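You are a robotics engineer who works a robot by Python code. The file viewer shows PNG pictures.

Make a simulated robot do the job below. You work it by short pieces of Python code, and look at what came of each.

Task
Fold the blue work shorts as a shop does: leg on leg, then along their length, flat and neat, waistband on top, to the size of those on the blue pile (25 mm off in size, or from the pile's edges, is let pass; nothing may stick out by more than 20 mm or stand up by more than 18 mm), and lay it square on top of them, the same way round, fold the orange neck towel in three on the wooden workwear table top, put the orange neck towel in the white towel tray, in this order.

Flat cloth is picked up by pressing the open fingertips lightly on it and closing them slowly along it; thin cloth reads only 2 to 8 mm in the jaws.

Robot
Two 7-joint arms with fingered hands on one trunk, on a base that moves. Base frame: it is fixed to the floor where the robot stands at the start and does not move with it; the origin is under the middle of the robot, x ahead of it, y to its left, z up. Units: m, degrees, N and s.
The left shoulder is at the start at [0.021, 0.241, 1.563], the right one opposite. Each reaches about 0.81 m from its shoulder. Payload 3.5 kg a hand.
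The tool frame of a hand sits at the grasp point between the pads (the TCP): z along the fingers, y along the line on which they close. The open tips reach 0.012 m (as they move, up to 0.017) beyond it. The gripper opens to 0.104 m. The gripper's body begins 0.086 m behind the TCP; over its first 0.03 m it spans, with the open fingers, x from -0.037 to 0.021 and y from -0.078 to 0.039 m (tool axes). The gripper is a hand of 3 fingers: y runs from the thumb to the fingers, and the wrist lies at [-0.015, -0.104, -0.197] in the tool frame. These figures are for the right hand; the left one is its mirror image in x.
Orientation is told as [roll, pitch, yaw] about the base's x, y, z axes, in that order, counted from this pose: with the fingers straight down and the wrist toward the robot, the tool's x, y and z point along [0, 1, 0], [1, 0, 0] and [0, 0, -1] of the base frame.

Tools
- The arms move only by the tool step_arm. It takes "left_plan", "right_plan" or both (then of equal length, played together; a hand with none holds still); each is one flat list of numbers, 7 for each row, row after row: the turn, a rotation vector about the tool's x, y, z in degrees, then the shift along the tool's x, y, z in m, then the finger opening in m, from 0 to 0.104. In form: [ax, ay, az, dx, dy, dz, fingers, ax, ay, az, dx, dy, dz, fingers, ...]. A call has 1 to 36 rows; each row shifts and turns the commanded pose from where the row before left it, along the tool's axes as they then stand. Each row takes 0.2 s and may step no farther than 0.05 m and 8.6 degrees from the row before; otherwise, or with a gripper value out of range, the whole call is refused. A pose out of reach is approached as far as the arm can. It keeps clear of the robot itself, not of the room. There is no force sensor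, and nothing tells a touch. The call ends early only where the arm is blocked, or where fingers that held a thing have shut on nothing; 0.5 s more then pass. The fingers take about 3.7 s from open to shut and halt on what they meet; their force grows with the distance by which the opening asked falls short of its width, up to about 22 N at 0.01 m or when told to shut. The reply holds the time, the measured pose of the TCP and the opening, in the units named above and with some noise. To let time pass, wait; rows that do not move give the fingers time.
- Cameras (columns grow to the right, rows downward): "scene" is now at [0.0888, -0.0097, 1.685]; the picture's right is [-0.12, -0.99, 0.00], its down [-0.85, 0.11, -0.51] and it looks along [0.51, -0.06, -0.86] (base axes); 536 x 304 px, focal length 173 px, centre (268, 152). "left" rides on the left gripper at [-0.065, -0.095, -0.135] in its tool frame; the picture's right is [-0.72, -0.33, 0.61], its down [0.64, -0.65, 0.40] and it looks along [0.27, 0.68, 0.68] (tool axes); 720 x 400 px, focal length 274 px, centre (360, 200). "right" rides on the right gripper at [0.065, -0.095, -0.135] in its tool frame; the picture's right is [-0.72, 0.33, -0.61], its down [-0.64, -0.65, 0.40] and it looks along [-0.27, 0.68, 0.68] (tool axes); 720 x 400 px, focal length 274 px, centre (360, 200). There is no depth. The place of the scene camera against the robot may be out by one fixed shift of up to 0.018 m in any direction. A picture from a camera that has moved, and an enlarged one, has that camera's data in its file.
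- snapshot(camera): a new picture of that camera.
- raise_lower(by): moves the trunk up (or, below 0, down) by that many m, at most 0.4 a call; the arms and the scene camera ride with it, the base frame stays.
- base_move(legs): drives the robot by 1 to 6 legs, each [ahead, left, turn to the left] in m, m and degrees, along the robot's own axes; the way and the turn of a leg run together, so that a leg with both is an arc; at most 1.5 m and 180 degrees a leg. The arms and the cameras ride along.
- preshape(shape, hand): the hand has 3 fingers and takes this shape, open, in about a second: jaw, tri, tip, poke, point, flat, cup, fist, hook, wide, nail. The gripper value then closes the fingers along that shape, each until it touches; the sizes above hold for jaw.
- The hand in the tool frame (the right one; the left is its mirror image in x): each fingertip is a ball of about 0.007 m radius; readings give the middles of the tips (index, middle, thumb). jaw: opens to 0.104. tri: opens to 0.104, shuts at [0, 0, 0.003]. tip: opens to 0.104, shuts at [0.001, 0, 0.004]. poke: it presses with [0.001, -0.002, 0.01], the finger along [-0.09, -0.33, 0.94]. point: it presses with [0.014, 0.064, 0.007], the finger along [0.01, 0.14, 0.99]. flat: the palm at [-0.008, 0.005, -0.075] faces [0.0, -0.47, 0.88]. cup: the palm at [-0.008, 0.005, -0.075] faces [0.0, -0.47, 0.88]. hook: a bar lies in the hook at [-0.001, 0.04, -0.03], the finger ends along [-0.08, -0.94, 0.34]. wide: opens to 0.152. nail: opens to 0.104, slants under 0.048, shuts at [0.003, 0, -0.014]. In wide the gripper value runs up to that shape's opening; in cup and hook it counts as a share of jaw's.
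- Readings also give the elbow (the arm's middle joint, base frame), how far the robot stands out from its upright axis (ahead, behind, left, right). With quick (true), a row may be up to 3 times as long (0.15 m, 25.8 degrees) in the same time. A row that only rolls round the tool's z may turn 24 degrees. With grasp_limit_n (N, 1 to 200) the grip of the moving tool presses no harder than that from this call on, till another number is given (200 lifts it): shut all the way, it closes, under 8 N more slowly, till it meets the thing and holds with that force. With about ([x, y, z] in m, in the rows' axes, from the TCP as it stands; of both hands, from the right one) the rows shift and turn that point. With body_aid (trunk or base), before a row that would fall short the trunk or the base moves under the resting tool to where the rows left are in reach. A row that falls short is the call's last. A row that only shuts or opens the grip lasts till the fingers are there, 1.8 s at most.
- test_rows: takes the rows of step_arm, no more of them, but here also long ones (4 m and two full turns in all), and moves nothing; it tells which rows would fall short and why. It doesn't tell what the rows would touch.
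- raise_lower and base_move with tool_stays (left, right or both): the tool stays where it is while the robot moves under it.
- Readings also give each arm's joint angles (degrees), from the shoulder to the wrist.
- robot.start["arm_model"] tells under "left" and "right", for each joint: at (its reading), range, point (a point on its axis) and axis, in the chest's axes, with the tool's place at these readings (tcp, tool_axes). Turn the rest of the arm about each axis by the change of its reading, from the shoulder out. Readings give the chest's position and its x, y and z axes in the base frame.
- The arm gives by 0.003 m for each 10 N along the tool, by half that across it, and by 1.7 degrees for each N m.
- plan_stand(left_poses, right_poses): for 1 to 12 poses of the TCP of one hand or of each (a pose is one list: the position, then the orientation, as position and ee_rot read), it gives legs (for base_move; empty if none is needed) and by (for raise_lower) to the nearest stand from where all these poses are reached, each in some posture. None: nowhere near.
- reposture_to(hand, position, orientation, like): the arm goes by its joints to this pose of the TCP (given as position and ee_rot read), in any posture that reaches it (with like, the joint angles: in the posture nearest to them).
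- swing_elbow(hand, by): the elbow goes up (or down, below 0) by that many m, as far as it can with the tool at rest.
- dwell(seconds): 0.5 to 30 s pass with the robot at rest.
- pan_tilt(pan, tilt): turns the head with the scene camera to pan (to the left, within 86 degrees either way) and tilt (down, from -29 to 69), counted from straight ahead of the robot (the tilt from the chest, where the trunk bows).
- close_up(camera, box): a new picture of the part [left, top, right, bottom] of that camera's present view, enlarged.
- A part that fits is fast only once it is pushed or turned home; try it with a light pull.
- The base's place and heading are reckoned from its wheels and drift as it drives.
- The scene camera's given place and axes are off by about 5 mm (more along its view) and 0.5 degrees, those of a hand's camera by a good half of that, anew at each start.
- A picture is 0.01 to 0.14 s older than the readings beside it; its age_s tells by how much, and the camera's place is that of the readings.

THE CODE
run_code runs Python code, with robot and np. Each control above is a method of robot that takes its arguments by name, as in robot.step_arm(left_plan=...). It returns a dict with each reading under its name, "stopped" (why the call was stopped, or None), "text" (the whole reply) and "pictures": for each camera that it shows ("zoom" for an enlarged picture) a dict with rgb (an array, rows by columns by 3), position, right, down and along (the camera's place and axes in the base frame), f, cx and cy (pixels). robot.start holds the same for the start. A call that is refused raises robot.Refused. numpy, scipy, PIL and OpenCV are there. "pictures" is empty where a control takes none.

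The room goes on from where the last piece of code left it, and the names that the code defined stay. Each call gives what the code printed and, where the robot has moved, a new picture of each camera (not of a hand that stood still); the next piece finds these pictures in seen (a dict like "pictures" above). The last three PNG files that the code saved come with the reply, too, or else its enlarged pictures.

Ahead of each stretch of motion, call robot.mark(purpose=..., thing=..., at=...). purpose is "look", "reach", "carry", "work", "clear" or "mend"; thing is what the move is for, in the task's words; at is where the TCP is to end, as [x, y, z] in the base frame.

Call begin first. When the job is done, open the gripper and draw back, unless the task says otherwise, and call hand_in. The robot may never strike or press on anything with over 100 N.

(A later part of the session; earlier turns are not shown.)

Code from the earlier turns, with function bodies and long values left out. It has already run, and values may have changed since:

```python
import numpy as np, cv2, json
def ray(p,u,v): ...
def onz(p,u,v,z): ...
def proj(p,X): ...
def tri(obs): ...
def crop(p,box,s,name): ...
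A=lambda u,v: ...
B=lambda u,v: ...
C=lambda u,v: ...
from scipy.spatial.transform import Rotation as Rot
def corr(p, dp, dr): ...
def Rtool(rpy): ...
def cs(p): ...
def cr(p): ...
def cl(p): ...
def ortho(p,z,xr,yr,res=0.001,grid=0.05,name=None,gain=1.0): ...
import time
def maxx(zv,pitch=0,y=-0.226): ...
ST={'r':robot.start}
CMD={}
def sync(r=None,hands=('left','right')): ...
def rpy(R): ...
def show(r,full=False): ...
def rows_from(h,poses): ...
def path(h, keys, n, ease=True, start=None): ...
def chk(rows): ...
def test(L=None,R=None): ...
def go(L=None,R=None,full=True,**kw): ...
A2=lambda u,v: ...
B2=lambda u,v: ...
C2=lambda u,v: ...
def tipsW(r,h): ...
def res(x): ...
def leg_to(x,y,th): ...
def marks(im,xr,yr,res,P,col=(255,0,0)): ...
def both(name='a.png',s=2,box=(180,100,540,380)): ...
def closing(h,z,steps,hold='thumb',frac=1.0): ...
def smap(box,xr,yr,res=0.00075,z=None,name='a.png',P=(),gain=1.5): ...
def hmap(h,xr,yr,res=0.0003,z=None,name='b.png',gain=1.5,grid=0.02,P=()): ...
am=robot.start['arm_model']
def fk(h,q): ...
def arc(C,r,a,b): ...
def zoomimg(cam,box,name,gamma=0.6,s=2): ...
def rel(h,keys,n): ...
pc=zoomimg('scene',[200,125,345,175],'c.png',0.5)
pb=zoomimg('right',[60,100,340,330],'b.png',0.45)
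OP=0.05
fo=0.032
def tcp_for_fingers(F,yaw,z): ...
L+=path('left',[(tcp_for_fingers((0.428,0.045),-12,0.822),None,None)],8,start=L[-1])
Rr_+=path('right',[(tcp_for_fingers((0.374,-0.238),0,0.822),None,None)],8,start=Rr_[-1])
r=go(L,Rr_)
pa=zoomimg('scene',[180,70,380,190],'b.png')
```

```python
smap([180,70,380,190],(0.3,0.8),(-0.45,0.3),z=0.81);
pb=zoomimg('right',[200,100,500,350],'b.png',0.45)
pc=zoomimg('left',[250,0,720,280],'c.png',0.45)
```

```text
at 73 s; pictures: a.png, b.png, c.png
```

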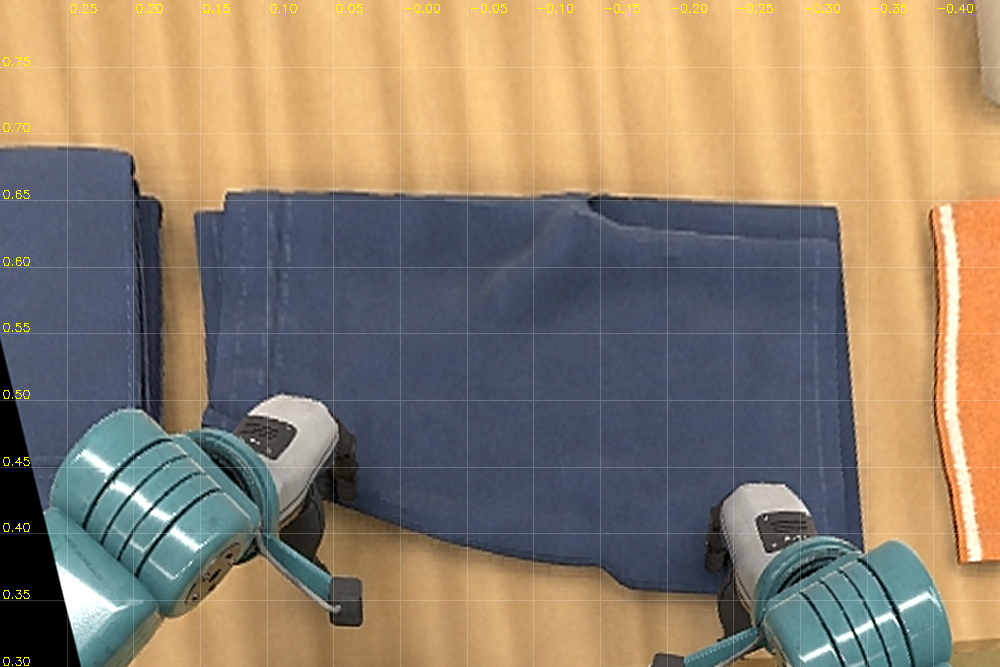

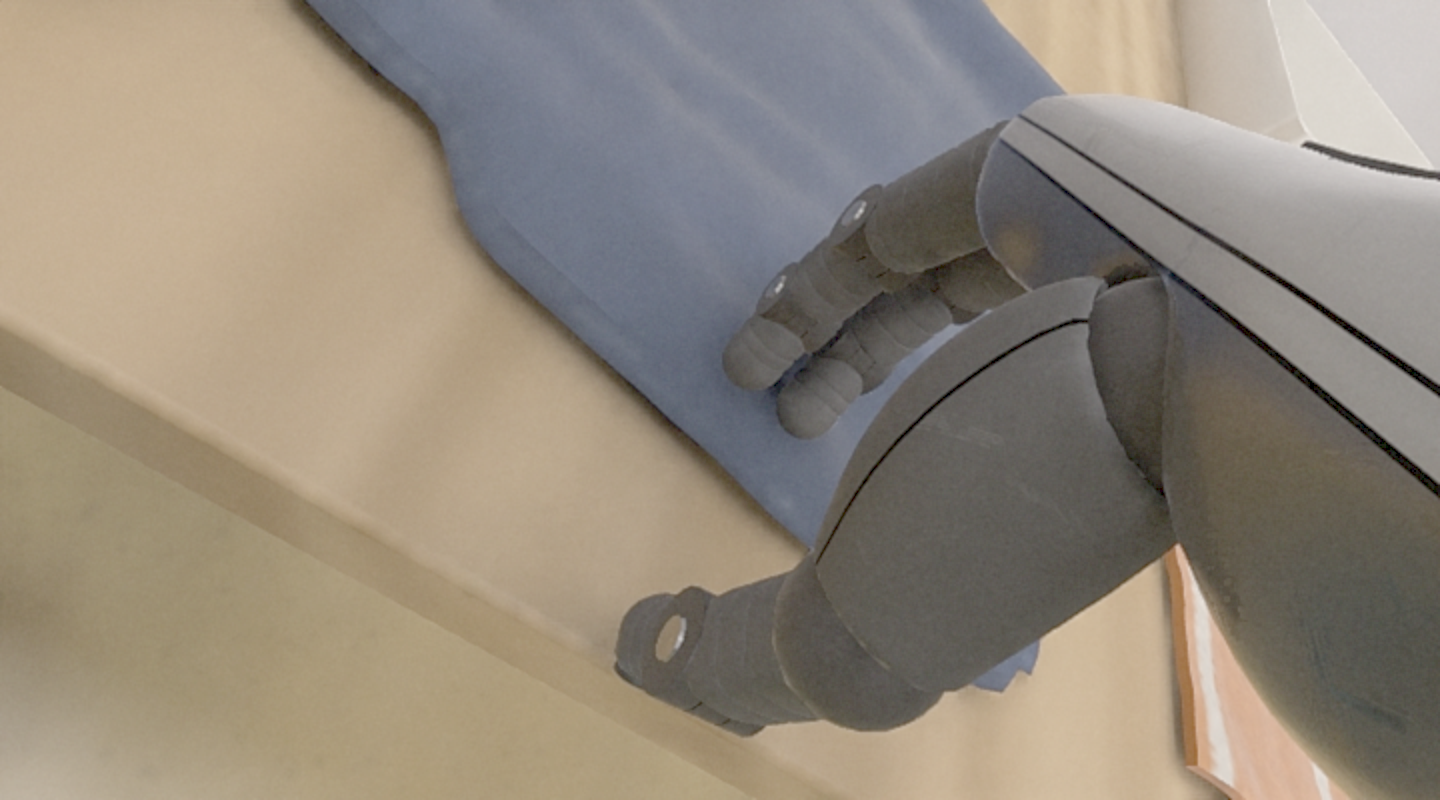

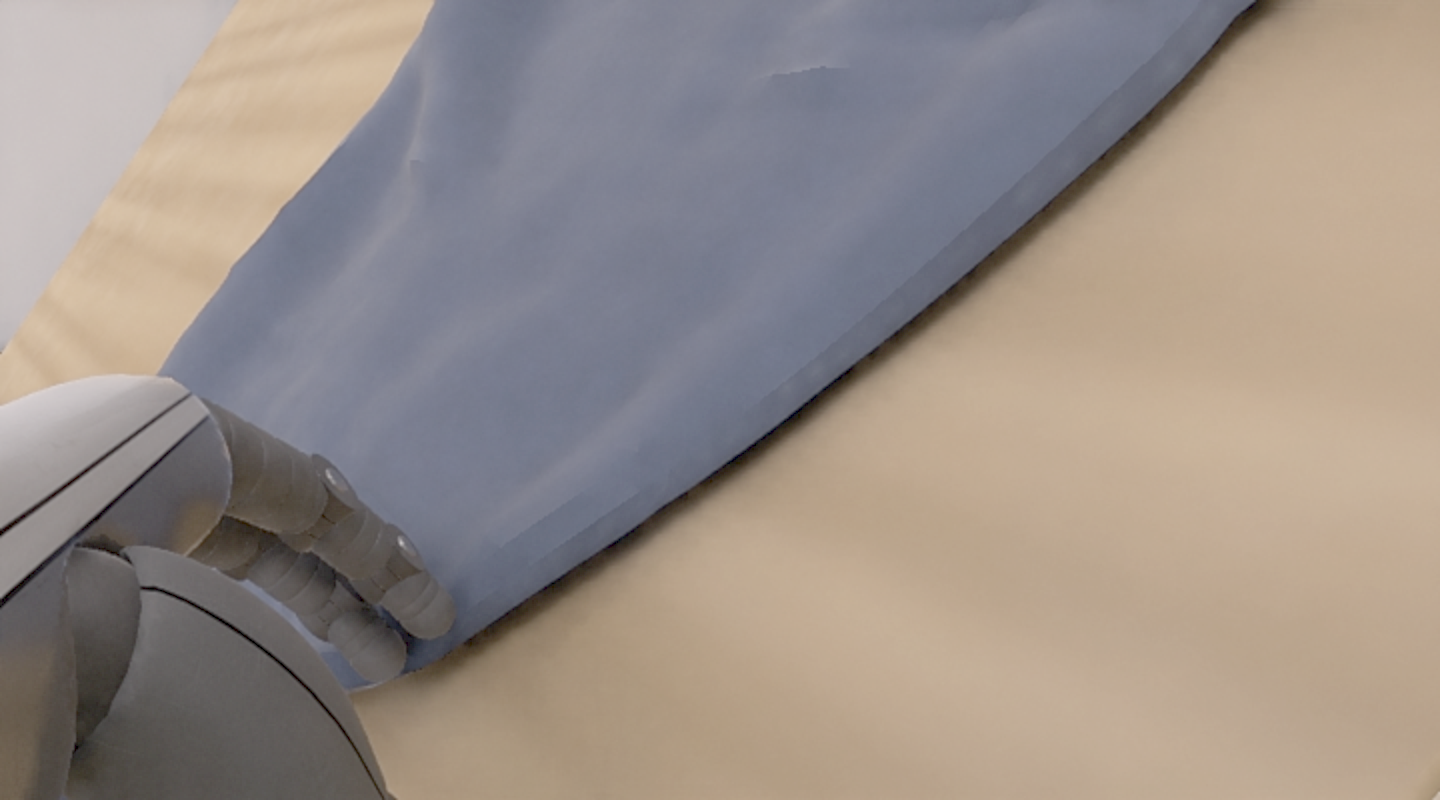

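```python
def chest_at(bx,by,bh,zc):
    xo=np.interp(zc,[1.0,1.1635,1.2638,1.3036,1.4,1.6],[0.115,0.0594,0.0319,0.021,0.004,0.001]); bow=np.interp(zc,[1.0,1.1635,1.2638,1.3036,1.4,1.6],[18,9.4,4.92,3.6,0.8,0.1])
    Rz=Rot.from_euler('z',bh,degrees=True).as_matrix()
    return np.array([bx,by,zc])+Rz@[xo,0,0], Rz@Rot.from_euler('y',bow,degrees=True).as_matrix()
def rodr(ax,t):
    K=np.array([[0,-ax[2],ax[1]],[ax[2],0,-ax[0]],[-ax[1],ax[0],0]]); return np.eye(3)+np.sin(t)*K+(1-np.cos(t))*K@K
AM={h:dict(ax=np.array(am[h]['axis'])/np.linalg.norm(am[h]['axis'],axis=1)[:,None],pt=np.array(am[h]['point']),at=np.radians(am[h]['at']),rg=np.radians(am[h]['range']),tcp=np.array(am[h]['tcp']),R=np.array(am[h]['tool_axes']).T) for h in am}
def fkj(h,q):
    m=AM[h];R=np.eye(3);t=np.zeros(3);A=[];Pp=[]
    for i in range(7):
        A.append(R@m['ax'][i]);Pp.append(R@m['pt'][i]+t)
        Ri=rodr(m['ax'][i],q[i]-m['at'][i]); t=t+R@(m['pt'][i]-Ri@m['pt'][i]); R=R@Ri
    p=R@m['tcp']+t;A=np.array(A);Pp=np.array(Pp)
    return p,R@m['R'],np.vstack([np.cross(A,p-Pp).T,A.T]),Pp
def ik(h,P,R,ch,q0,it=40):
    Pc,Rc=ch; Pt=Rc.T@(np.array(P)-Pc); Rt=Rc.T@R; q=np.radians(q0).copy(); rg=AM[h]['rg']; mid=rg.mean(1); hw=(rg[:,1]-rg[:,0])/2
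    for k in range(it):
        p,Rm,J,Pp=fkj(h,q); e=np.r_[Pt-p,Rot.from_matrix(Rt@Rm.T).as_rotvec()*0.3]; J=J.copy(); J[3:]*=0.3
        Jp=J.T@np.linalg.inv(J@J.T+1e-4*np.eye(6)); s=(q-mid)/hw
        dq=Jp@e+(np.eye(7)-np.linalg.pinv(J)@J)@(-0.5*s**5)*(k<it-6)
        q=np.clip(q+dq*min(1,0.4/max(np.abs(dq).max(),1e-9)),rg[:,0],rg[:,1])
    p,Rm,J,Pp=fkj(h,q); err=np.linalg.norm(Pt-p)+0.3*Rot.from_matrix(Rt@Rm.T).magnitude()
    mg=np.degrees(np.minimum(q-rg[:,0],rg[:,1]-q)); mg[3]=min(mg[3],np.degrees(q[3])-25)
    return np.degrees(q),err,mg.min(),Pc+Rc@Pp[3]
def score(st,keys,verbose=False):
    ch=chest_at(*st); worst=99
    for h in keys:
        q=np.array([50,25,-25,85,15,-70,25.])
        for k in keys[h]:
            q,err,mg,el=ik(h,k[:3],Rtool(k[3:]),ch,q,25)
            worst=min(worst,mg-(err*2000 if err>0.002 else 0))
            if verbose: print(h,k,q.round(0),round(err,4),round(mg,1),el.round(3))
    return worst
K2={'left':[[0.478,0.115,0.812,0,0,80],[0.48,0.11,1.07,0,-25,80],[0.49,0.0,0.96,0,-35,80],[0.50,-0.125,0.84,0,-45,80]],
    'right':[[0.622,0.128,0.812,0,0,102],[0.624,0.12,1.07,0,-25,102],[0.633,0.01,0.96,0,-35,102],[0.643,-0.115,0.84,0,-45,102]]}
t=time.time();out=[]
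for bx in (0.1,0.15,0.19):
  for by in (-0.2,-0.27,-0.34):
    for bh in (35,50,65):
      for zc in (1.1635,1.24):
        out.append((round(score((bx,by,bh,zc),K2),1),bx,by,bh,zc))
out.sort(reverse=True); print(out[:10],time.time()-t); score(out[0][1:],K2,True)
```

```text
[(np.float64(-132.2), 0.19, -0.34, 50, 1.1635), (np.float64(-190.9), 0.19, -0.27, 35, 1.1635), (np.float64(-199.5), 0.15, -0.34, 35, 1.24), (np.float64(-208.2), 0.19, -0.34, 50, 1.24), (np.float64(-227.7), 0.1, -0.34, 35, 1.1635), (np.float64(-273.4), 0.19, -0.27, 35, 1.24), (np.float64(-289.3), 0.19, -0.34, 65, 1.1635), (np.float64(-293.5), 0.15, -0.34, 50, 1.1635), (np.float64(-310.6), 0.15, -0.27, 35, 1.1635), (np.float64(-331.7), 0.19, -0.27, 50, 1.1635)] 2.6752045154571533
left [0.478, 0.115, 0.812, 0, 0, 80] [  38.   -3.  -39.   94.  -19. -102.   61.] 0.0 12.5 [ 0.187 -0.02   0.907]
left [0.48, 0.11, 1.07, 0, -25, 80] [  50.  -22.  -35.  109.  -55. -113.   30.] 0.0 0.7 [ 0.282 -0.057  0.97 ]
left [0.49, 0.0, 0.96, 0, -35, 80] [  23.  -23.  -57.  104.  -76. -101.   51.] 0.0 0.2 [ 0.214 -0.154  0.903]
left [0.5, -0.125, 0.84, 0, -45, 80] [   9.  -23.  -70.   70.  -93. -102.   86.] 0.0661 0.0 [ 0.171 -0.211  0.893]
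right [0.622, 0.128, 0.812, 0, 0, 102] [ 67.   9. -54.  56.  59. -58. -20.] 0.0 30.6 [ 0.613 -0.247  1.014]
right [0.624, 0.12, 1.07, 0, -25, 102] [ 78.  25. -46.  87.  70. -59.  -5.] 0.0 48.1 [ 0.682 -0.298  1.074]
right [0.633, 0.01, 0.96, 0, -35, 102] [ 47.  47. -40. 110.  74. -35. -14.] 0.0 33.6 [ 0.682 -0.454  1.   ]
right [0.643, -0.115, 0.84, 0, -45, 102] [ -0.  29.   4. 107. 103. -49. -74.] 0.0 37.3 [ 0.53  -0.541  0.897]
at 73 s; pictures: none, as the robot has not moved
```

```python
def search(K,xs,ys,hs,zs,top=6):
    out=[(round(float(score((bx,by,bh,zc),K)),1),bx,by,bh,zc) for bx in xs for by in ys for bh in hs for zc in zs]
    out.sort(reverse=True); print(out[:top]); score(out[0][1:],K,True); return out
KA={'left':[[0.478,0.115,0.812,0,0,76],[0.482,0.04,0.96,0,-5,76],[0.487,-0.02,1.06,0,-15,76]],
    'right':[[0.622,0.128,0.812,0,0,102],[0.626,0.05,0.96,0,-5,102],[0.631,-0.01,1.06,0,-15,102]]}
KB={'left':[[0.487,-0.02,1.06,0,-15,76],[0.497,-0.13,0.95,0,-35,76],[0.505,-0.24,0.84,0,-45,76]],
    'right':[[0.631,-0.01,1.06,0,-15,102],[0.641,-0.12,0.95,0,-35,102],[0.649,-0.23,0.84,0,-45,102]]}
a=search(KA,(0.1,0.15,0.2),(-0.1,-0.2,-0.3,-0.4),(15,30,45,60),(1.1635,1.26,1.36))
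b=search(KB,(0.1,0.15,0.2),(-0.4,-0.5,-0.6,-0.7),(15,30,45,60),(1.1635,1.26,1.36))
```

```text
[(15.7, 0.2, -0.4, 60, 1.1635), (9.9, 0.15, -0.4, 60, 1.1635), (-51.9, 0.15, -0.3, 60, 1.1635), (-59.7, 0.15, -0.3, 60, 1.26), (-90.4, 0.2, -0.3, 45, 1.26), (-96.5, 0.2, -0.4, 60, 1.26)]
left [0.478, 0.115, 0.812, 0, 0, 76] [ 57.   1. -57.  77.   5. -90.  68.] 0.0 24.3 [ 0.163 -0.017  0.968]
left [0.482, 0.04, 0.96, 0, -5, 76] [100.   5. -93.  96.  50. -99. 106.] 0.0 15.7 [0.187 0.049 1.164]
left [0.487, -0.02, 1.06, 0, -15, 76] [ 130.   -6. -103.  101.   73.  -96.  121.] 0.0 17.0 [ 0.212 -0.017  1.307]
right [0.622, 0.128, 0.812, 0, 0, 102] [ 67.  13. -48.  52.  56. -58. -19.] 0.0 27.3 [ 0.619 -0.248  1.015]
right [0.626, 0.05, 0.96, 0, -5, 102] [ 73.  37. -53.  92.  67. -68.   3.] 0.0 46.9 [ 0.707 -0.329  1.062]
right [0.631, -0.01, 1.06, 0, -15, 102] [ 78.  53. -50. 110.  77. -64.   9.] 0.0 34.0 [ 0.741 -0.401  1.105]
[(7.0, 0.2, -0.6, 60, 1.1635), (3.6, 0.2, -0.6, 60, 1.26), (3.4, 0.2, -0.5, 45, 1.26), (0.2, 0.2, -0.5, 45, 1.1635), (-18.4, 0.15, -0.6, 60, 1.1635), (-28.7, 0.15, -0.5, 45, 1.1635)]
left [0.487, -0.02, 1.06, 0, -15, 76] [  86.    4.  -58.   81.   16. -102.   65.] 0.0 12.8 [ 0.183 -0.155  1.104]
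left [0.497, -0.13, 0.95, 0, -35, 76] [ 46.  -8. -59.  97. -42. -97.  61.] 0.0 14.8 [ 0.184 -0.281  0.933]
left [0.505, -0.24, 0.84, 0, -45, 76] [ 22. -16. -67.  80. -75. -87.  80.] 0.0 7.0 [ 0.163 -0.401  0.887]
right [0.631, -0.01, 1.06, 0, -15, 102] [ 89.  11. -43.  50.  65. -64. -17.] 0.0 24.8 [ 0.632 -0.414  1.125]
right [0.641, -0.12, 0.95, 0, -35, 102] [ 49.  37. -35.  95.  68. -37. -16.] 0.0 49.3 [ 0.684 -0.582  0.984]
right [0.649, -0.23, 0.84, 0, -45, 102] [ 12.  30.  -6.  98.  97. -35. -67.] 0.0 45.8 [ 0.597 -0.693  0.9  ]
at 73 s; pictures: none, as the robot has not moved
```

```python
def flip(phi,yaw,pitch=0,ax=4.5):
    a=np.array([np.cos(np.radians(ax)),np.sin(np.radians(ax)),0])
    return Rot.from_rotvec(a*np.radians(phi)).as_matrix()@Rtool([0,pitch,yaw])
def kp(P,R): return list(P)+list(rpy(R).round(1))
for yl in (-85,-65):
  KC={'left':[kp([0.478,0.12,0.812],flip(0,yl)),kp([0.487,-0.02,1.06],flip(25,yl)),kp([0.497,-0.13,0.95],flip(40,yl)),kp([0.505,-0.24,0.84],flip(55,yl))],
    'right':[kp([0.622,0.128,0.812],flip(0,94)),kp([0.631,-0.01,1.06],flip(25,94)),kp([0.641,-0.12,0.95],flip(40,94)),kp([0.649,-0.23,0.84],flip(50,94))]}
  a=search(KC,(0.0,0.06,0.12),(-0.05,-0.12,-0.2,-0.28),(0,12,25,35),(1.1635,1.24,1.30))
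# thumb outline in the tool frame, from the right camera
p=seen['right']; r=ST['r']; Pt=np.array(r['right_position']);Rt=Rtool(r['right_ee_rot']); p=cr(p)
for nm,u,v,x0 in [('tip',327,303,0),('IP pin',335,298,0.008),('MCP',393,302,0.0),('idx tip',362,210,0.006),('idx DIP',368,189,0.013),('idx PIP',389,167,0.014),('knuckle',450,157,0.012)]:
    o_=Rt.T@(p['position']-Pt); d=Rt.T@ray(p,u,v); t=(x0-o_[0])/d[0]; print(nm,(o_+t*d).round(3),'dist',round(t,3))
```

```text
[(-277.7, 0.12, -0.2, 12, 1.1635), (-280.4, 0.12, -0.28, 25, 1.1635), (-470.9, 0.12, -0.28, 35, 1.24), (-482.7, 0.12, -0.12, 0, 1.3), (-484.9, 0.12, -0.2, 0, 1.1635), (-550.4, 0.12, -0.28, 12, 1.1635)]
left [0.478, 0.12, 0.812, np.float64(0.0), np.float64(0.0), np.float64(-85.0)] [ 44.  56. -46. 103.  96. -74. -67.] 0.0 40.7 [0.217 0.31  1.019]
left [0.487, -0.02, 1.06, np.float64(0.2), np.float64(25.0), np.float64(-84.9)] [114.  32. -84. 110. 110. -87. -16.] 0.0 28.1 [0.375 0.238 1.234]
left [0.497, -0.13, 0.95, np.float64(0.4), np.float64(40.0), np.float64(-84.8)] [108.   1. -97.  96.  97. -85.  -4.] 0.0 24.4 [0.445 0.093 1.202]
left [0.505, -0.24, 0.84, np.float64(0.7), np.float64(55.0), np.float64(-84.6)] [  82.  -23.  -97.   49.   72. -100.  -14.] 0.1388 0.0 [ 0.425 -0.037  1.076]
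right [0.622, 0.128, 0.812, np.float64(0.0), np.float64(0.0), np.float64(94.0)] [ 74. -22. -62.  25.  71. -55. -44.] 0.0666 -0.1 [ 0.464 -0.233  1.058]
right [0.631, -0.01, 1.06, np.float64(0.2), np.float64(-25.0), np.float64(93.9)] [ 79.  14. -51.  83.  90. -62. -27.] 0.0 36.7 [ 0.538 -0.408  1.074]
right [0.641, -0.12, 0.95, np.float64(0.4), np.float64(-40.0), np.float64(93.8)] [ 47.  25. -30.  90. 101. -62. -57.] 0.0 47.5 [ 0.458 -0.488  0.954]
right [0.649, -0.23, 0.84, np.float64(0.6), np.float64(-50.0), np.float64(93.7)] [ 33.  21.  -9.  68. 110. -82. -89.] 0.0 32.9 [ 0.406 -0.494  0.913]
[(-224.6, 0.12, -0.2, 12, 1.1635), (-256.9, 0.12, -0.28, 25, 1.1635), (-473.9, 0.0, -0.28, 25, 1.1635), (-480.3, 0.12, -0.28, 35, 1.1635), (-484.9, 0.12, -0.2, 0, 1.1635), (-538.0, 0.12, -0.28, 35, 1.24)]
left [0.478, 0.12, 0.812, np.float64(0.0), np.float64(0.0), np.float64(-65.0)] [ 33.  58. -36. 111.  86. -65. -46.] 0.0 33.0 [0.183 0.313 1.011]
left [0.487, -0.02, 1.06, np.float64(9.3), np.float64(23.3), np.float64(-63.1)] [117.  34. -84. 119. 100. -84.   7.] 0.0 25.1 [0.364 0.247 1.242]
left [0.497, -0.13, 0.95, np.float64(16.4), np.float64(37.0), np.float64(-59.5)] [ 111.    1. -100.  104.   88.  -84.   21.] 0.0 24.5 [0.442 0.093 1.219]
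left [0.505, -0.24, 0.84, np.float64(26.6), np.float64(50.1), np.float64(-52.4)] [  82.  -23.  -99.   59.   63. -100.    9.] 0.1123 0.0 [ 0.425 -0.036  1.076]
right [0.622, 0.128, 0.812, np.float64(0.0), np.float64(0.0), np.float64(94.0)] [ 74. -22. -62.  25.  71. -55. -44.] 0.0666 -0.1 [ 0.464 -0.233  1.058]
right [0.631, -0.01, 1.06, np.float64(0.2), np.float64(-25.0), np.float64(93.9)] [ 79.  14. -51.  83.  90. -62. -27.] 0.0 36.7 [ 0.538 -0.408  1.074]
right [0.641, -0.12, 0.95, np.float64(0.4), np.float64(-40.0), np.float64(93.8)] [ 47.  25. -30.  90. 101. -62. -57.] 0.0 47.5 [ 0.458 -0.488  0.954]
right [0.649, -0.23, 0.84, np.float64(0.6), np.float64(-50.0), np.float64(93.7)] [ 33.  21.  -9.  68. 110. -82. -89.] 0.0 32.9 [ 0.406 -0.494  0.913]
tip [ 0.    -0.035  0.006] dist 0.167
IP pin [ 0.008 -0.041 -0.017] dist 0.142
MCP [ 0.    -0.044 -0.051] dist 0.118
idx tip [0.006 0.035 0.003] dist 0.199
idx DIP [ 0.013  0.045 -0.007] dist 0.198
idx PIP [ 0.014  0.055 -0.027] dist 0.193
knuckle [ 0.012  0.021 -0.08 ] dist 0.14
at 73 s; pictures: none, as the robot has not moved
```

```python
robot.mark(purpose='mend',thing='blue work shorts',at=[0.405,0.125,0.822])
L=path('left',[(tcp_for_fingers((0.438,0.085),-6,0.822),[0,0,-6],OP),(tcp_for_fingers((0.441,0.118),0,0.822),[0,0,0],OP)],8)
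L+=path('left',[(tcp_for_fingers((0.432,0.122),4,0.835),[0,0,4],OP),([0.40,0.10,0.90],[0,0,15],OP)],6,start=L[-1])
Rr_=[tuple(CMD['right'])]*7+path('right',[([0.345,-0.238,0.85],[0,0,3],OP),([0.40,-0.23,0.92],[0,0,20],0.075)],7)
r=go(L,Rr_)
smap([180,70,380,190],(0.3,0.8),(-0.45,0.3),z=0.81);
pc=zoomimg('left',[300,100,660,400],'c.png',0.45)
```

```text
t 76.0 stopped None
  left [0.4, 0.1003, 0.9] [0.2, 0.2, 15.1] open 0.0486 elbow [0.086, 0.262, 1.038] q [22.6, 22.0, -42.6, 110.0, -0.4, -86.5, 53.9]
     tips [[-0.0054, 0.0329, 0.0037], [0.0106, 0.0319, 0.0043], [0.0013, -0.0331, 0.0028]] cmd [0.4 0.1 0.9]
  right [0.4003, -0.2308, 0.9201] [-0.1, 0.3, 19.8] open 0.0736 elbow [0.087, -0.421, 1.021] q [6.7, 21.8, -18.0, 121.7, 14.9, -80.1, 14.0]
     tips [[0.0071, 0.0437, 0.0041], [-0.0109, 0.0443, 0.0042], [-0.0002, -0.0454, 0.0027]] cmd [ 0.4  -0.23  0.92]
  base [-0.0327, -0.0879, 5.8] out [0.52, 0.24, 0.41, 0.41] chest [-0.0116, -0.0856, 1.3036] [0.9925, 0.1044, -0.0629] travel [-0.398, 0.356]
at 76 s; pictures: scene, right, left, a.png, c.png
```

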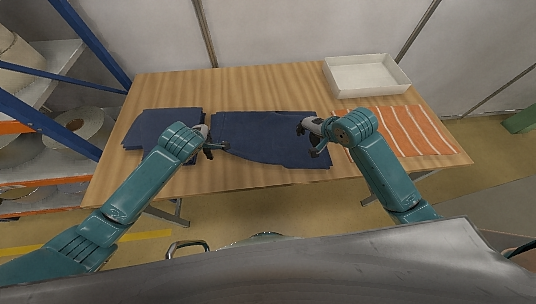

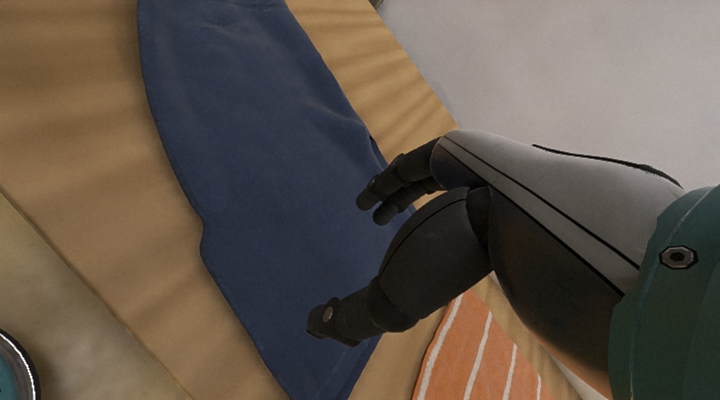

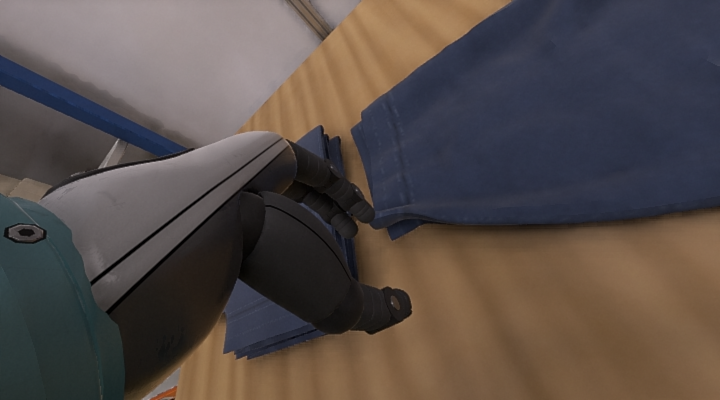

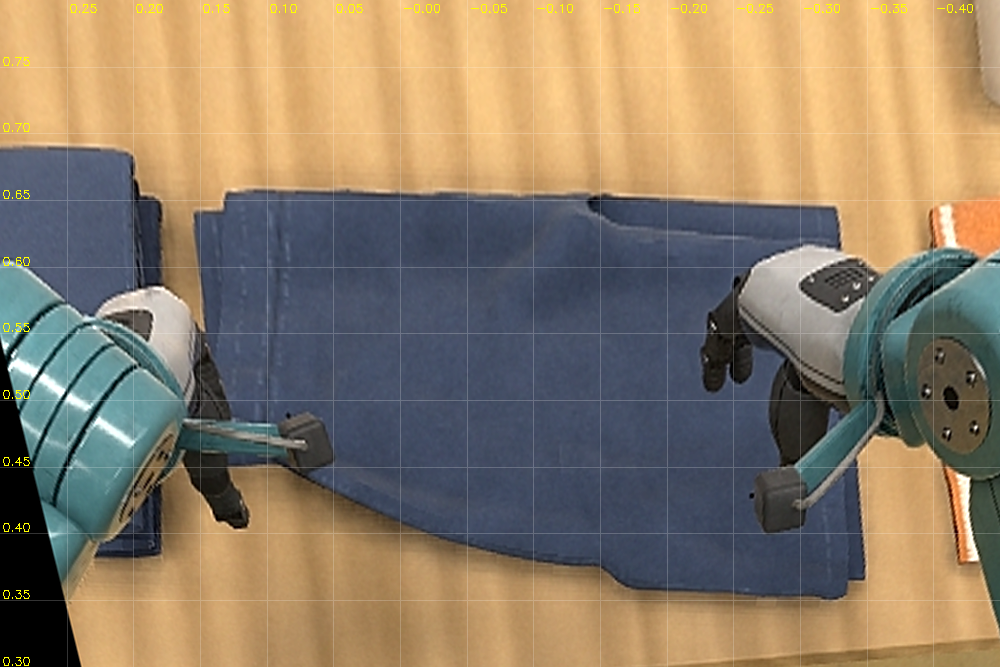

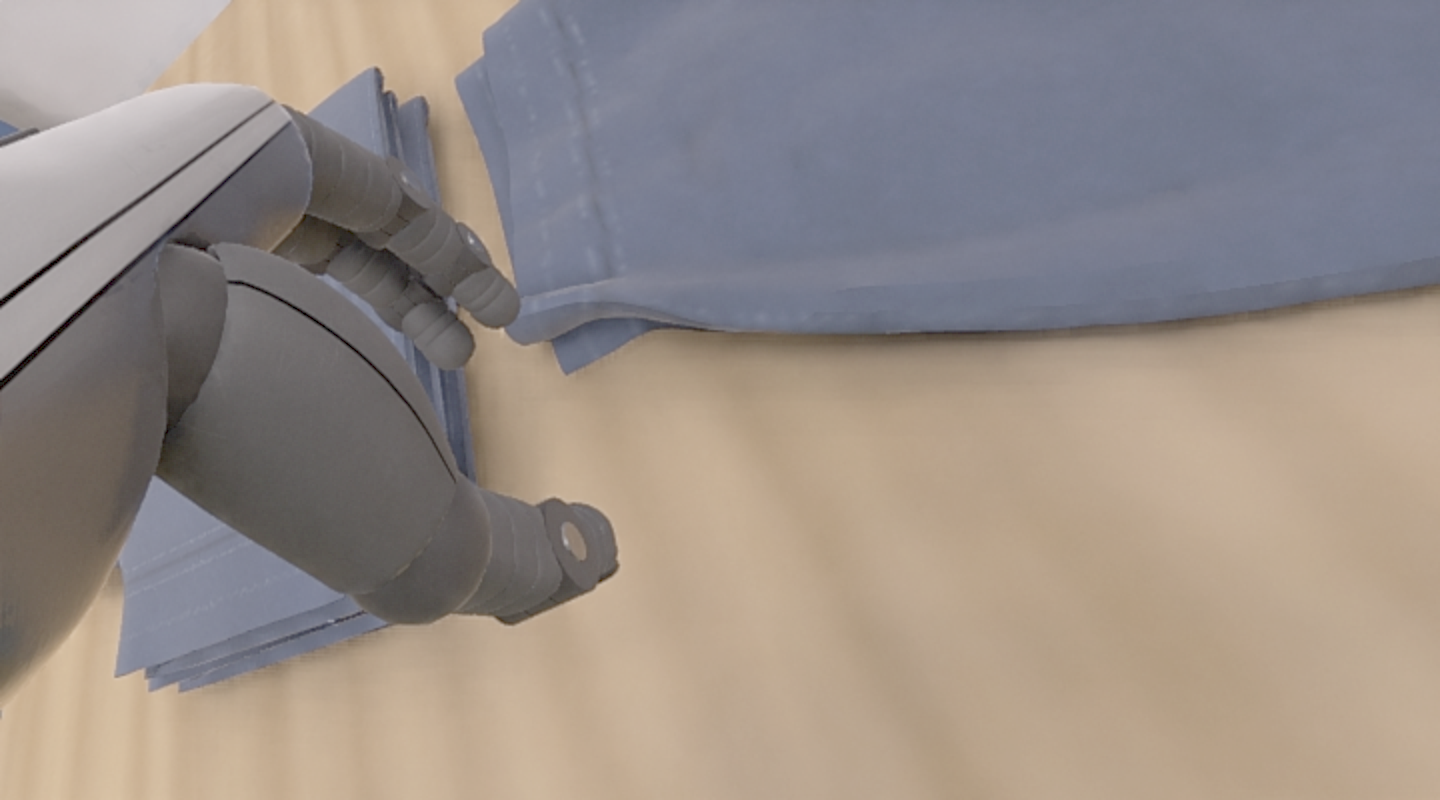

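```python
p=cl(pc)
for nm,u,v,zz in [('base',520,343,0.812),('tip',520,303,0.83),('tip2',600,283,0.83),('base2',600,316,0.812),('end',700,322,0.815),('Lcorner',568,374,0.803),('Lfar',456,78,0.812),('Ufar',484,35,0.82)]: print(nm,onz(p,u/2,v/2,zz).round(3))
L=path('left',[(tcp_for_fingers((0.508,0.108),4,0.862),[0,0,6],OP),(tcp_for_fingers((0.514,0.110),4,0.824),[0,0,4],OP)],7)
L+=path('left',[(tcp_for_fingers((0.470,0.109),4,0.824),None,OP),(tcp_for_fingers((0.446,0.108),4,0.822),None,OP)],8,start=L[-1])
L+=path('left',[(tcp_for_fingers((0.436,0.107),4,0.845),None,OP),([0.40,0.09,0.90],[0,0,15],OP)],5,start=L[-1])
```

```text
base [0.473 0.148 0.812]
tip [0.477 0.134 0.83 ]
tip2 [0.468 0.1   0.83 ]
base2 [0.467 0.111 0.812]
end [0.446 0.075 0.815]
Lcorner [0.456 0.134 0.803]
Lfar [0.645 0.157 0.812]
Ufar [0.649 0.13  0.82 ]
at 76 s; pictures: none, as the robot has not moved
```

```python
robot.mark(purpose='mend',thing='blue work shorts',at=[0.414,0.112,0.822])
L=path('left',[(tcp_for_fingers((0.497,0.113),4,0.862),[0,0,6],OP),(tcp_for_fingers((0.503,0.115),4,0.824),[0,0,4],OP)],6)
L+=path('left',[(tcp_for_fingers((0.470,0.115),4,0.824),None,OP),(tcp_for_fingers((0.446,0.114),4,0.822),None,OP)],8,start=L[-1])
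L+=path('left',[(tcp_for_fingers((0.438,0.112),4,0.845),None,OP),([0.40,0.08,0.90],[0,0,15],OP)],5,start=L[-1])
r=go(L,None)
pc=zoomimg('left',[300,100,660,400],'c.png',0.45)
```

```text
t 80.3 stopped None
  left [0.4002, 0.0805, 0.9008] [-0.1, -0.1, 15.1] open 0.0486 elbow [0.087, 0.243, 1.032] q [22.0, 18.2, -42.8, 109.2, -3.5, -87.4, 53.4]
     tips [[-0.0054, 0.0329, 0.0037], [0.0106, 0.0319, 0.0043], [0.0013, -0.0331, 0.0028]] cmd [0.4  0.08 0.9 ]
  right [0.4001, -0.2308, 0.92] [-0.1, 0.2, 19.7] open 0.0737 elbow [0.086, -0.421, 1.021] q [6.6, 21.8, -18.0, 121.7, 14.8, -79.9, 14.1]
     tips [[0.0071, 0.0437, 0.0041], [-0.0109, 0.0443, 0.0042], [-0.0002, -0.0454, 0.0027]] cmd [ 0.4  -0.23  0.92]
  base [-0.0327, -0.0879, 5.8] out [0.52, 0.24, 0.38, 0.41] chest [-0.0118, -0.0854, 1.3036] [0.9926, 0.1045, -0.0626] travel [-0.398, 0.356]
at 80 s; pictures: scene, left, c.png
```

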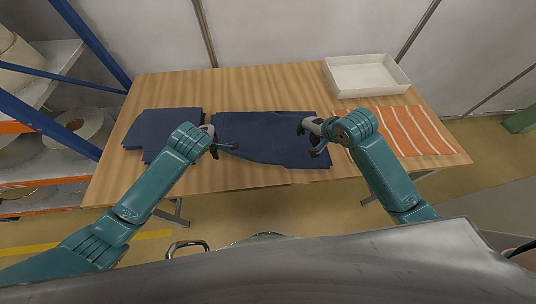

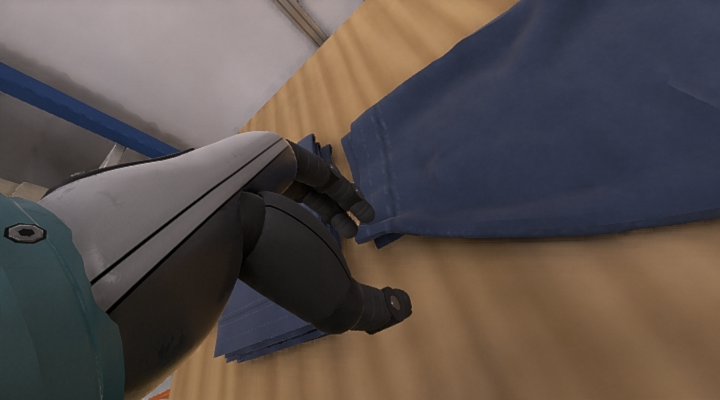

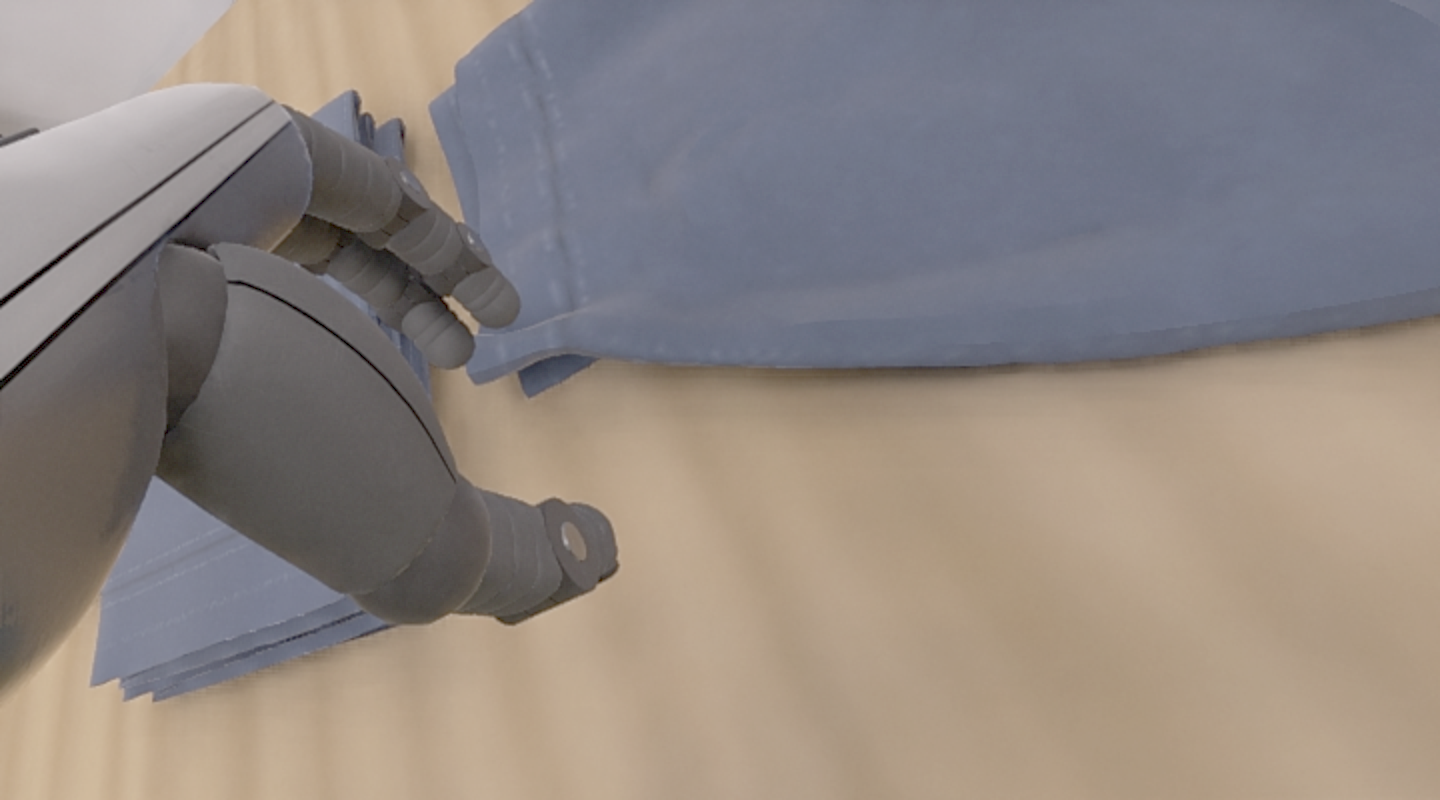

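```python
pa=zoomimg('left',[340,190,430,260],'a.png',0.45)
pb=zoomimg('right',[100,0,300,100],'b.png',0.45)
pc=zoomimg('scene',[200,125,250,165],'c.png',0.5)
```

```text
at 80 s; pictures: a.png, b.png, c.png
```

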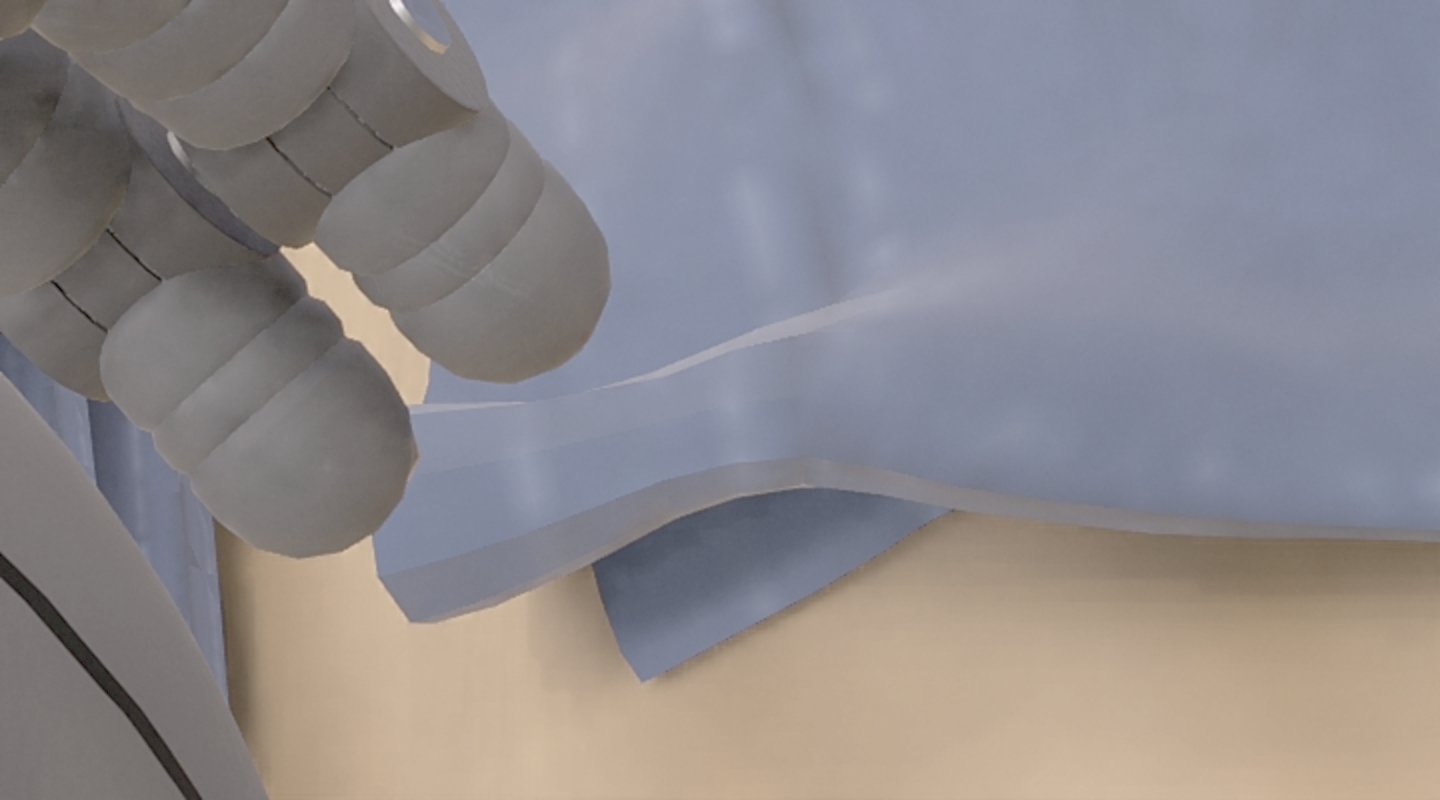

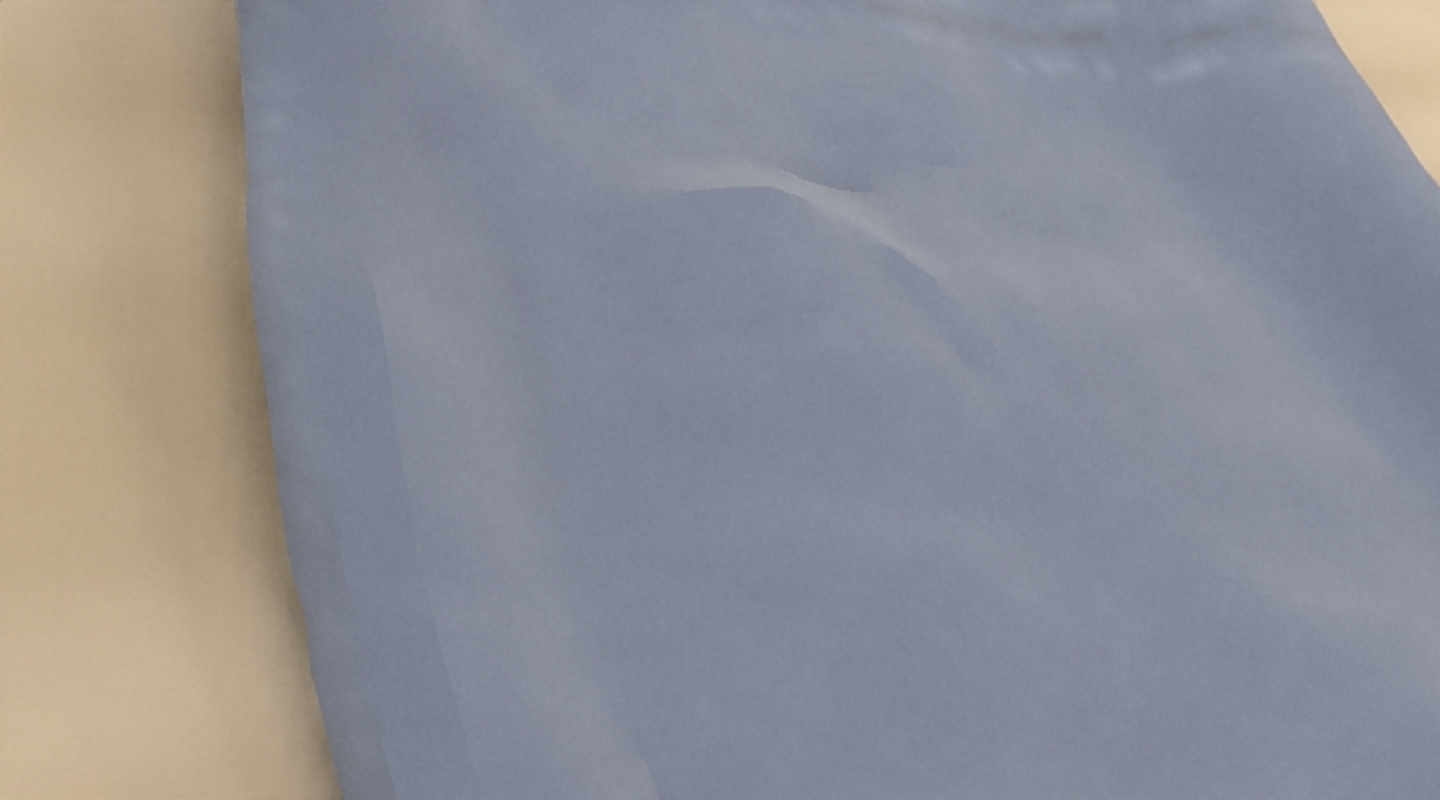

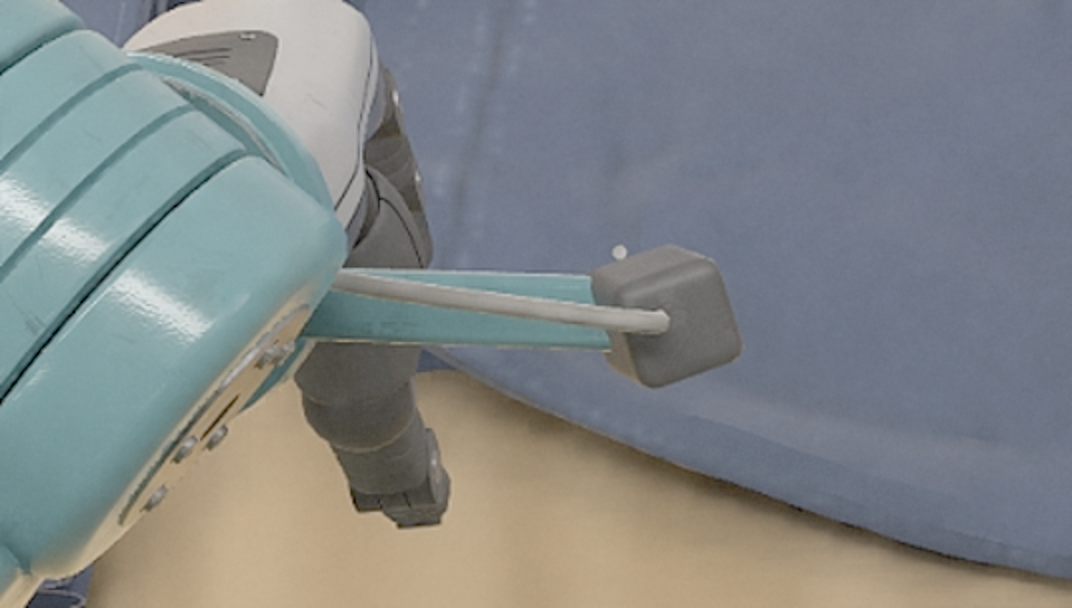

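```python
def keys2(yl,fl,yr=100):
    KA={'left':[kp([0.482,0.112,0.812],flip(0,yl)),kp([0.483,0.10,0.95],flip(3,yl)),kp([0.486,0.06,1.05],flip(8,yl))],
        'right':[kp([0.62,0.115,0.812],flip(0,yr)),kp([0.621,0.11,0.95],flip(5,yr)),kp([0.624,0.07,1.05],flip(15,yr))]}
    KB={'left':[kp([0.486,0.06,1.05],flip(8,yl)),kp([0.498,-0.12,0.94],flip(fl*0.7,yl)),kp([0.506,-0.23,0.84],flip(fl,yl))],
        'right':[kp([0.624,0.07,1.05],flip(15,yr)),kp([0.636,-0.11,0.94],flip(38,yr)),kp([0.644,-0.22,0.84],flip(50,yr))]}
    return KA,KB
for yl,fl in ((68,40),(60,30)):
    KA,KB=keys2(yl,fl); print('yaw',yl,'flip',fl)
    a=search(KA,(0.1,0.15,0.19),(-0.2,-0.26,-0.32,-0.38),(30,40,50,60),(1.1635,1.24),8)
    b=search(KB,(0.1,0.15,0.19),(-0.38,-0.44,-0.5,-0.56),(30,40,50,60,70),(1.1635,1.24),8)
```

```text
yaw 68 flip 40
[(22.2, 0.19, -0.38, 60, 1.1635), (19.2, 0.19, -0.32, 60, 1.1635), (18.3, 0.15, -0.38, 60, 1.1635), (17.4, 0.1, -0.32, 50, 1.1635), (17.1, 0.19, -0.32, 60, 1.24), (15.0, 0.19, -0.38, 60, 1.24), (13.1, 0.15, -0.32, 60, 1.1635), (12.7, 0.15, -0.32, 60, 1.24)]
left [0.482, 0.112, 0.812, np.float64(0.0), np.float64(0.0), np.float64(68.0)] [ 58.   2. -61.  79.   8. -88.  65.] 0.0 24.7 [0.152 0.004 0.969]
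left [0.483, 0.1, 0.95, np.float64(1.3), np.float64(-2.7), np.float64(68.0)] [ 94.   8. -87.  90.  45. -93.  88.] 0.0 22.2 [0.162 0.076 1.133]
left [0.486, 0.06, 1.05, np.float64(3.6), np.float64(-7.2), np.float64(67.8)] [121.   2. -99.  93.  68. -90.  98.] 0.0 25.1 [0.177 0.046 1.267]
right [0.62, 0.115, 0.812, np.float64(0.0), np.float64(0.0), np.float64(100.0)] [ 61.  20. -46.  66.  53. -61. -12.] 0.0 40.9 [ 0.629 -0.264  0.996]
right [0.621, 0.11, 0.95, np.float64(-0.5), np.float64(-5.0), np.float64(100.0)] [ 74.  29. -52.  81.  63. -67.  -0.] 0.0 48.0 [ 0.677 -0.275  1.059]
right [0.624, 0.07, 1.05, np.float64(-1.5), np.float64(-14.9), np.float64(100.2)] [ 80.  43. -53.  99.  70. -64.   8.] 0.0 45.3 [ 0.716 -0.327  1.099]
[(-5.2, 0.19, -0.56, 60, 1.1635), (-67.1, 0.19, -0.44, 40, 1.24), (-70.1, 0.19, -0.56, 60, 1.24), (-126.0, 0.19, -0.5, 60, 1.1635), (-140.5, 0.19, -0.38, 30, 1.1635), (-149.3, 0.19, -0.44, 50, 1.1635), (-156.2, 0.19, -0.38, 30, 1.24), (-166.4, 0.15, -0.5, 40, 1.24)]
left [0.486, 0.06, 1.05, np.float64(3.6), np.float64(-7.2), np.float64(67.8)] [ 93.   4. -62.  63.  31. -90.  53.] 0.0 25.1 [ 0.177 -0.112  1.14 ]
left [0.498, -0.12, 0.94, np.float64(13.3), np.float64(-24.8), np.float64(65.0)] [  85.   -5.  -92.   92.   15. -111.   88.] 0.0 4.2 [ 0.212 -0.148  1.083]
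left [0.506, -0.23, 0.84, np.float64(20.5), np.float64(-35.1), np.float64(61.4)] [ 28. -23. -71.  74. -65. -96.  63.] 0.0 0.2 [ 0.19  -0.362  0.909]
right [0.624, 0.07, 1.05, np.float64(-1.5), np.float64(-14.9), np.float64(100.2)] [ 97.  -1. -39.  20.  63. -56. -31.] 0.0 -5.2 [ 0.567 -0.338  1.172]
right [0.636, -0.11, 0.94, np.float64(-4.3), np.float64(-37.8), np.float64(101.5)] [ 41.  43. -33. 103.  59. -31. -10.] 0.0 40.9 [ 0.676 -0.584  0.975]
right [0.644, -0.22, 0.84, np.float64(-6.5), np.float64(-49.7), np.float64(103.0)] [ 30.  63. -57. 102.  55.  21.  -4.] 0.0 41.6 [ 0.696 -0.682  1.019]
yaw 60 flip 30
[(25.5, 0.19, -0.38, 60, 1.1635), (22.5, 0.19, -0.32, 60, 1.1635), (21.5, 0.19, -0.32, 60, 1.24), (21.3, 0.15, -0.38, 60, 1.1635), (20.7, 0.1, -0.32, 50, 1.1635), (17.7, 0.19, -0.38, 50, 1.1635), (16.8, 0.15, -0.32, 50, 1.1635), (16.2, 0.15, -0.32, 60, 1.1635)]
left [0.482, 0.112, 0.812, np.float64(0.0), np.float64(0.0), np.float64(60.0)] [ 58.   4. -61.  81.  12. -83.  59.] 0.0 27.4 [0.14  0.011 0.969]
left [0.483, 0.1, 0.95, np.float64(1.7), np.float64(-2.5), np.float64(60.0)] [ 92.  10. -84.  92.  43. -89.  79.] 0.0 25.5 [0.149 0.081 1.123]
left [0.486, 0.06, 1.05, np.float64(4.6), np.float64(-6.6), np.float64(59.7)] [119.   5. -97.  96.  65. -87.  90.] 0.0 27.6 [0.165 0.057 1.257]
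right [0.62, 0.115, 0.812, np.float64(0.0), np.float64(0.0), np.float64(100.0)] [ 61.  20. -46.  66.  53. -61. -12.] 0.0 40.9 [ 0.629 -0.264  0.996]
right [0.621, 0.11, 0.95, np.float64(-0.5), np.float64(-5.0), np.float64(100.0)] [ 74.  29. -52.  81.  63. -67.  -0.] 0.0 48.0 [ 0.677 -0.275  1.059]
right [0.624, 0.07, 1.05, np.float64(-1.5), np.float64(-14.9), np.float64(100.2)] [ 80.  43. -53.  99.  70. -64.   8.] 0.0 45.3 [ 0.716 -0.327  1.099]
[(1.9, 0.19, -0.44, 40, 1.24), (1.4, 0.19, -0.5, 60, 1.1635), (0.0, 0.19, -0.5, 60, 1.24), (-5.2, 0.19, -0.56, 60, 1.1635), (-33.1, 0.19, -0.44, 50, 1.24), (-50.8, 0.19, -0.56, 70, 1.1635), (-52.7, 0.15, -0.56, 60, 1.1635), (-56.3, 0.19, -0.38, 30, 1.24)]
left [0.486, 0.06, 1.05, np.float64(4.6), np.float64(-6.6), np.float64(59.7)] [  63.   28.  -49.  110.   20. -111.   62.] 0.0 3.6 [0.189 0.031 1.104]
left [0.498, -0.12, 0.94, np.float64(12.3), np.float64(-17.2), np.float64(58.1)] [  17.  -13.  -46.  108.  -56. -100.   39.] 0.0 9.6 [ 0.196 -0.239  0.959]
left [0.506, -0.23, 0.84, np.float64(18.1), np.float64(-24.3), np.float64(56.1)] [ 10. -20. -61.  77. -70. -97.  67.] 0.0 2.7 [ 0.189 -0.294  0.966]
right [0.624, 0.07, 1.05, np.float64(-1.5), np.float64(-14.9), np.float64(100.2)] [ 85. -12. -55.  27.  78. -50. -36.] 0.0 1.9 [ 0.557 -0.337  1.201]
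right [0.636, -0.11, 0.94, np.float64(-4.3), np.float64(-37.8), np.float64(101.5)] [ 43.  32. -51.  91.  89. -24. -46.] 0.0 53.4 [ 0.616 -0.583  1.037]
right [0.644, -0.22, 0.84, np.float64(-6.5), np.float64(-49.7), np.float64(103.0)] [  10.   13.   -2.   79.  103.  -58. -100.] 0.0 35.6 [ 0.471 -0.603  0.947]
at 80 s; pictures: none, as the robot has not moved
```

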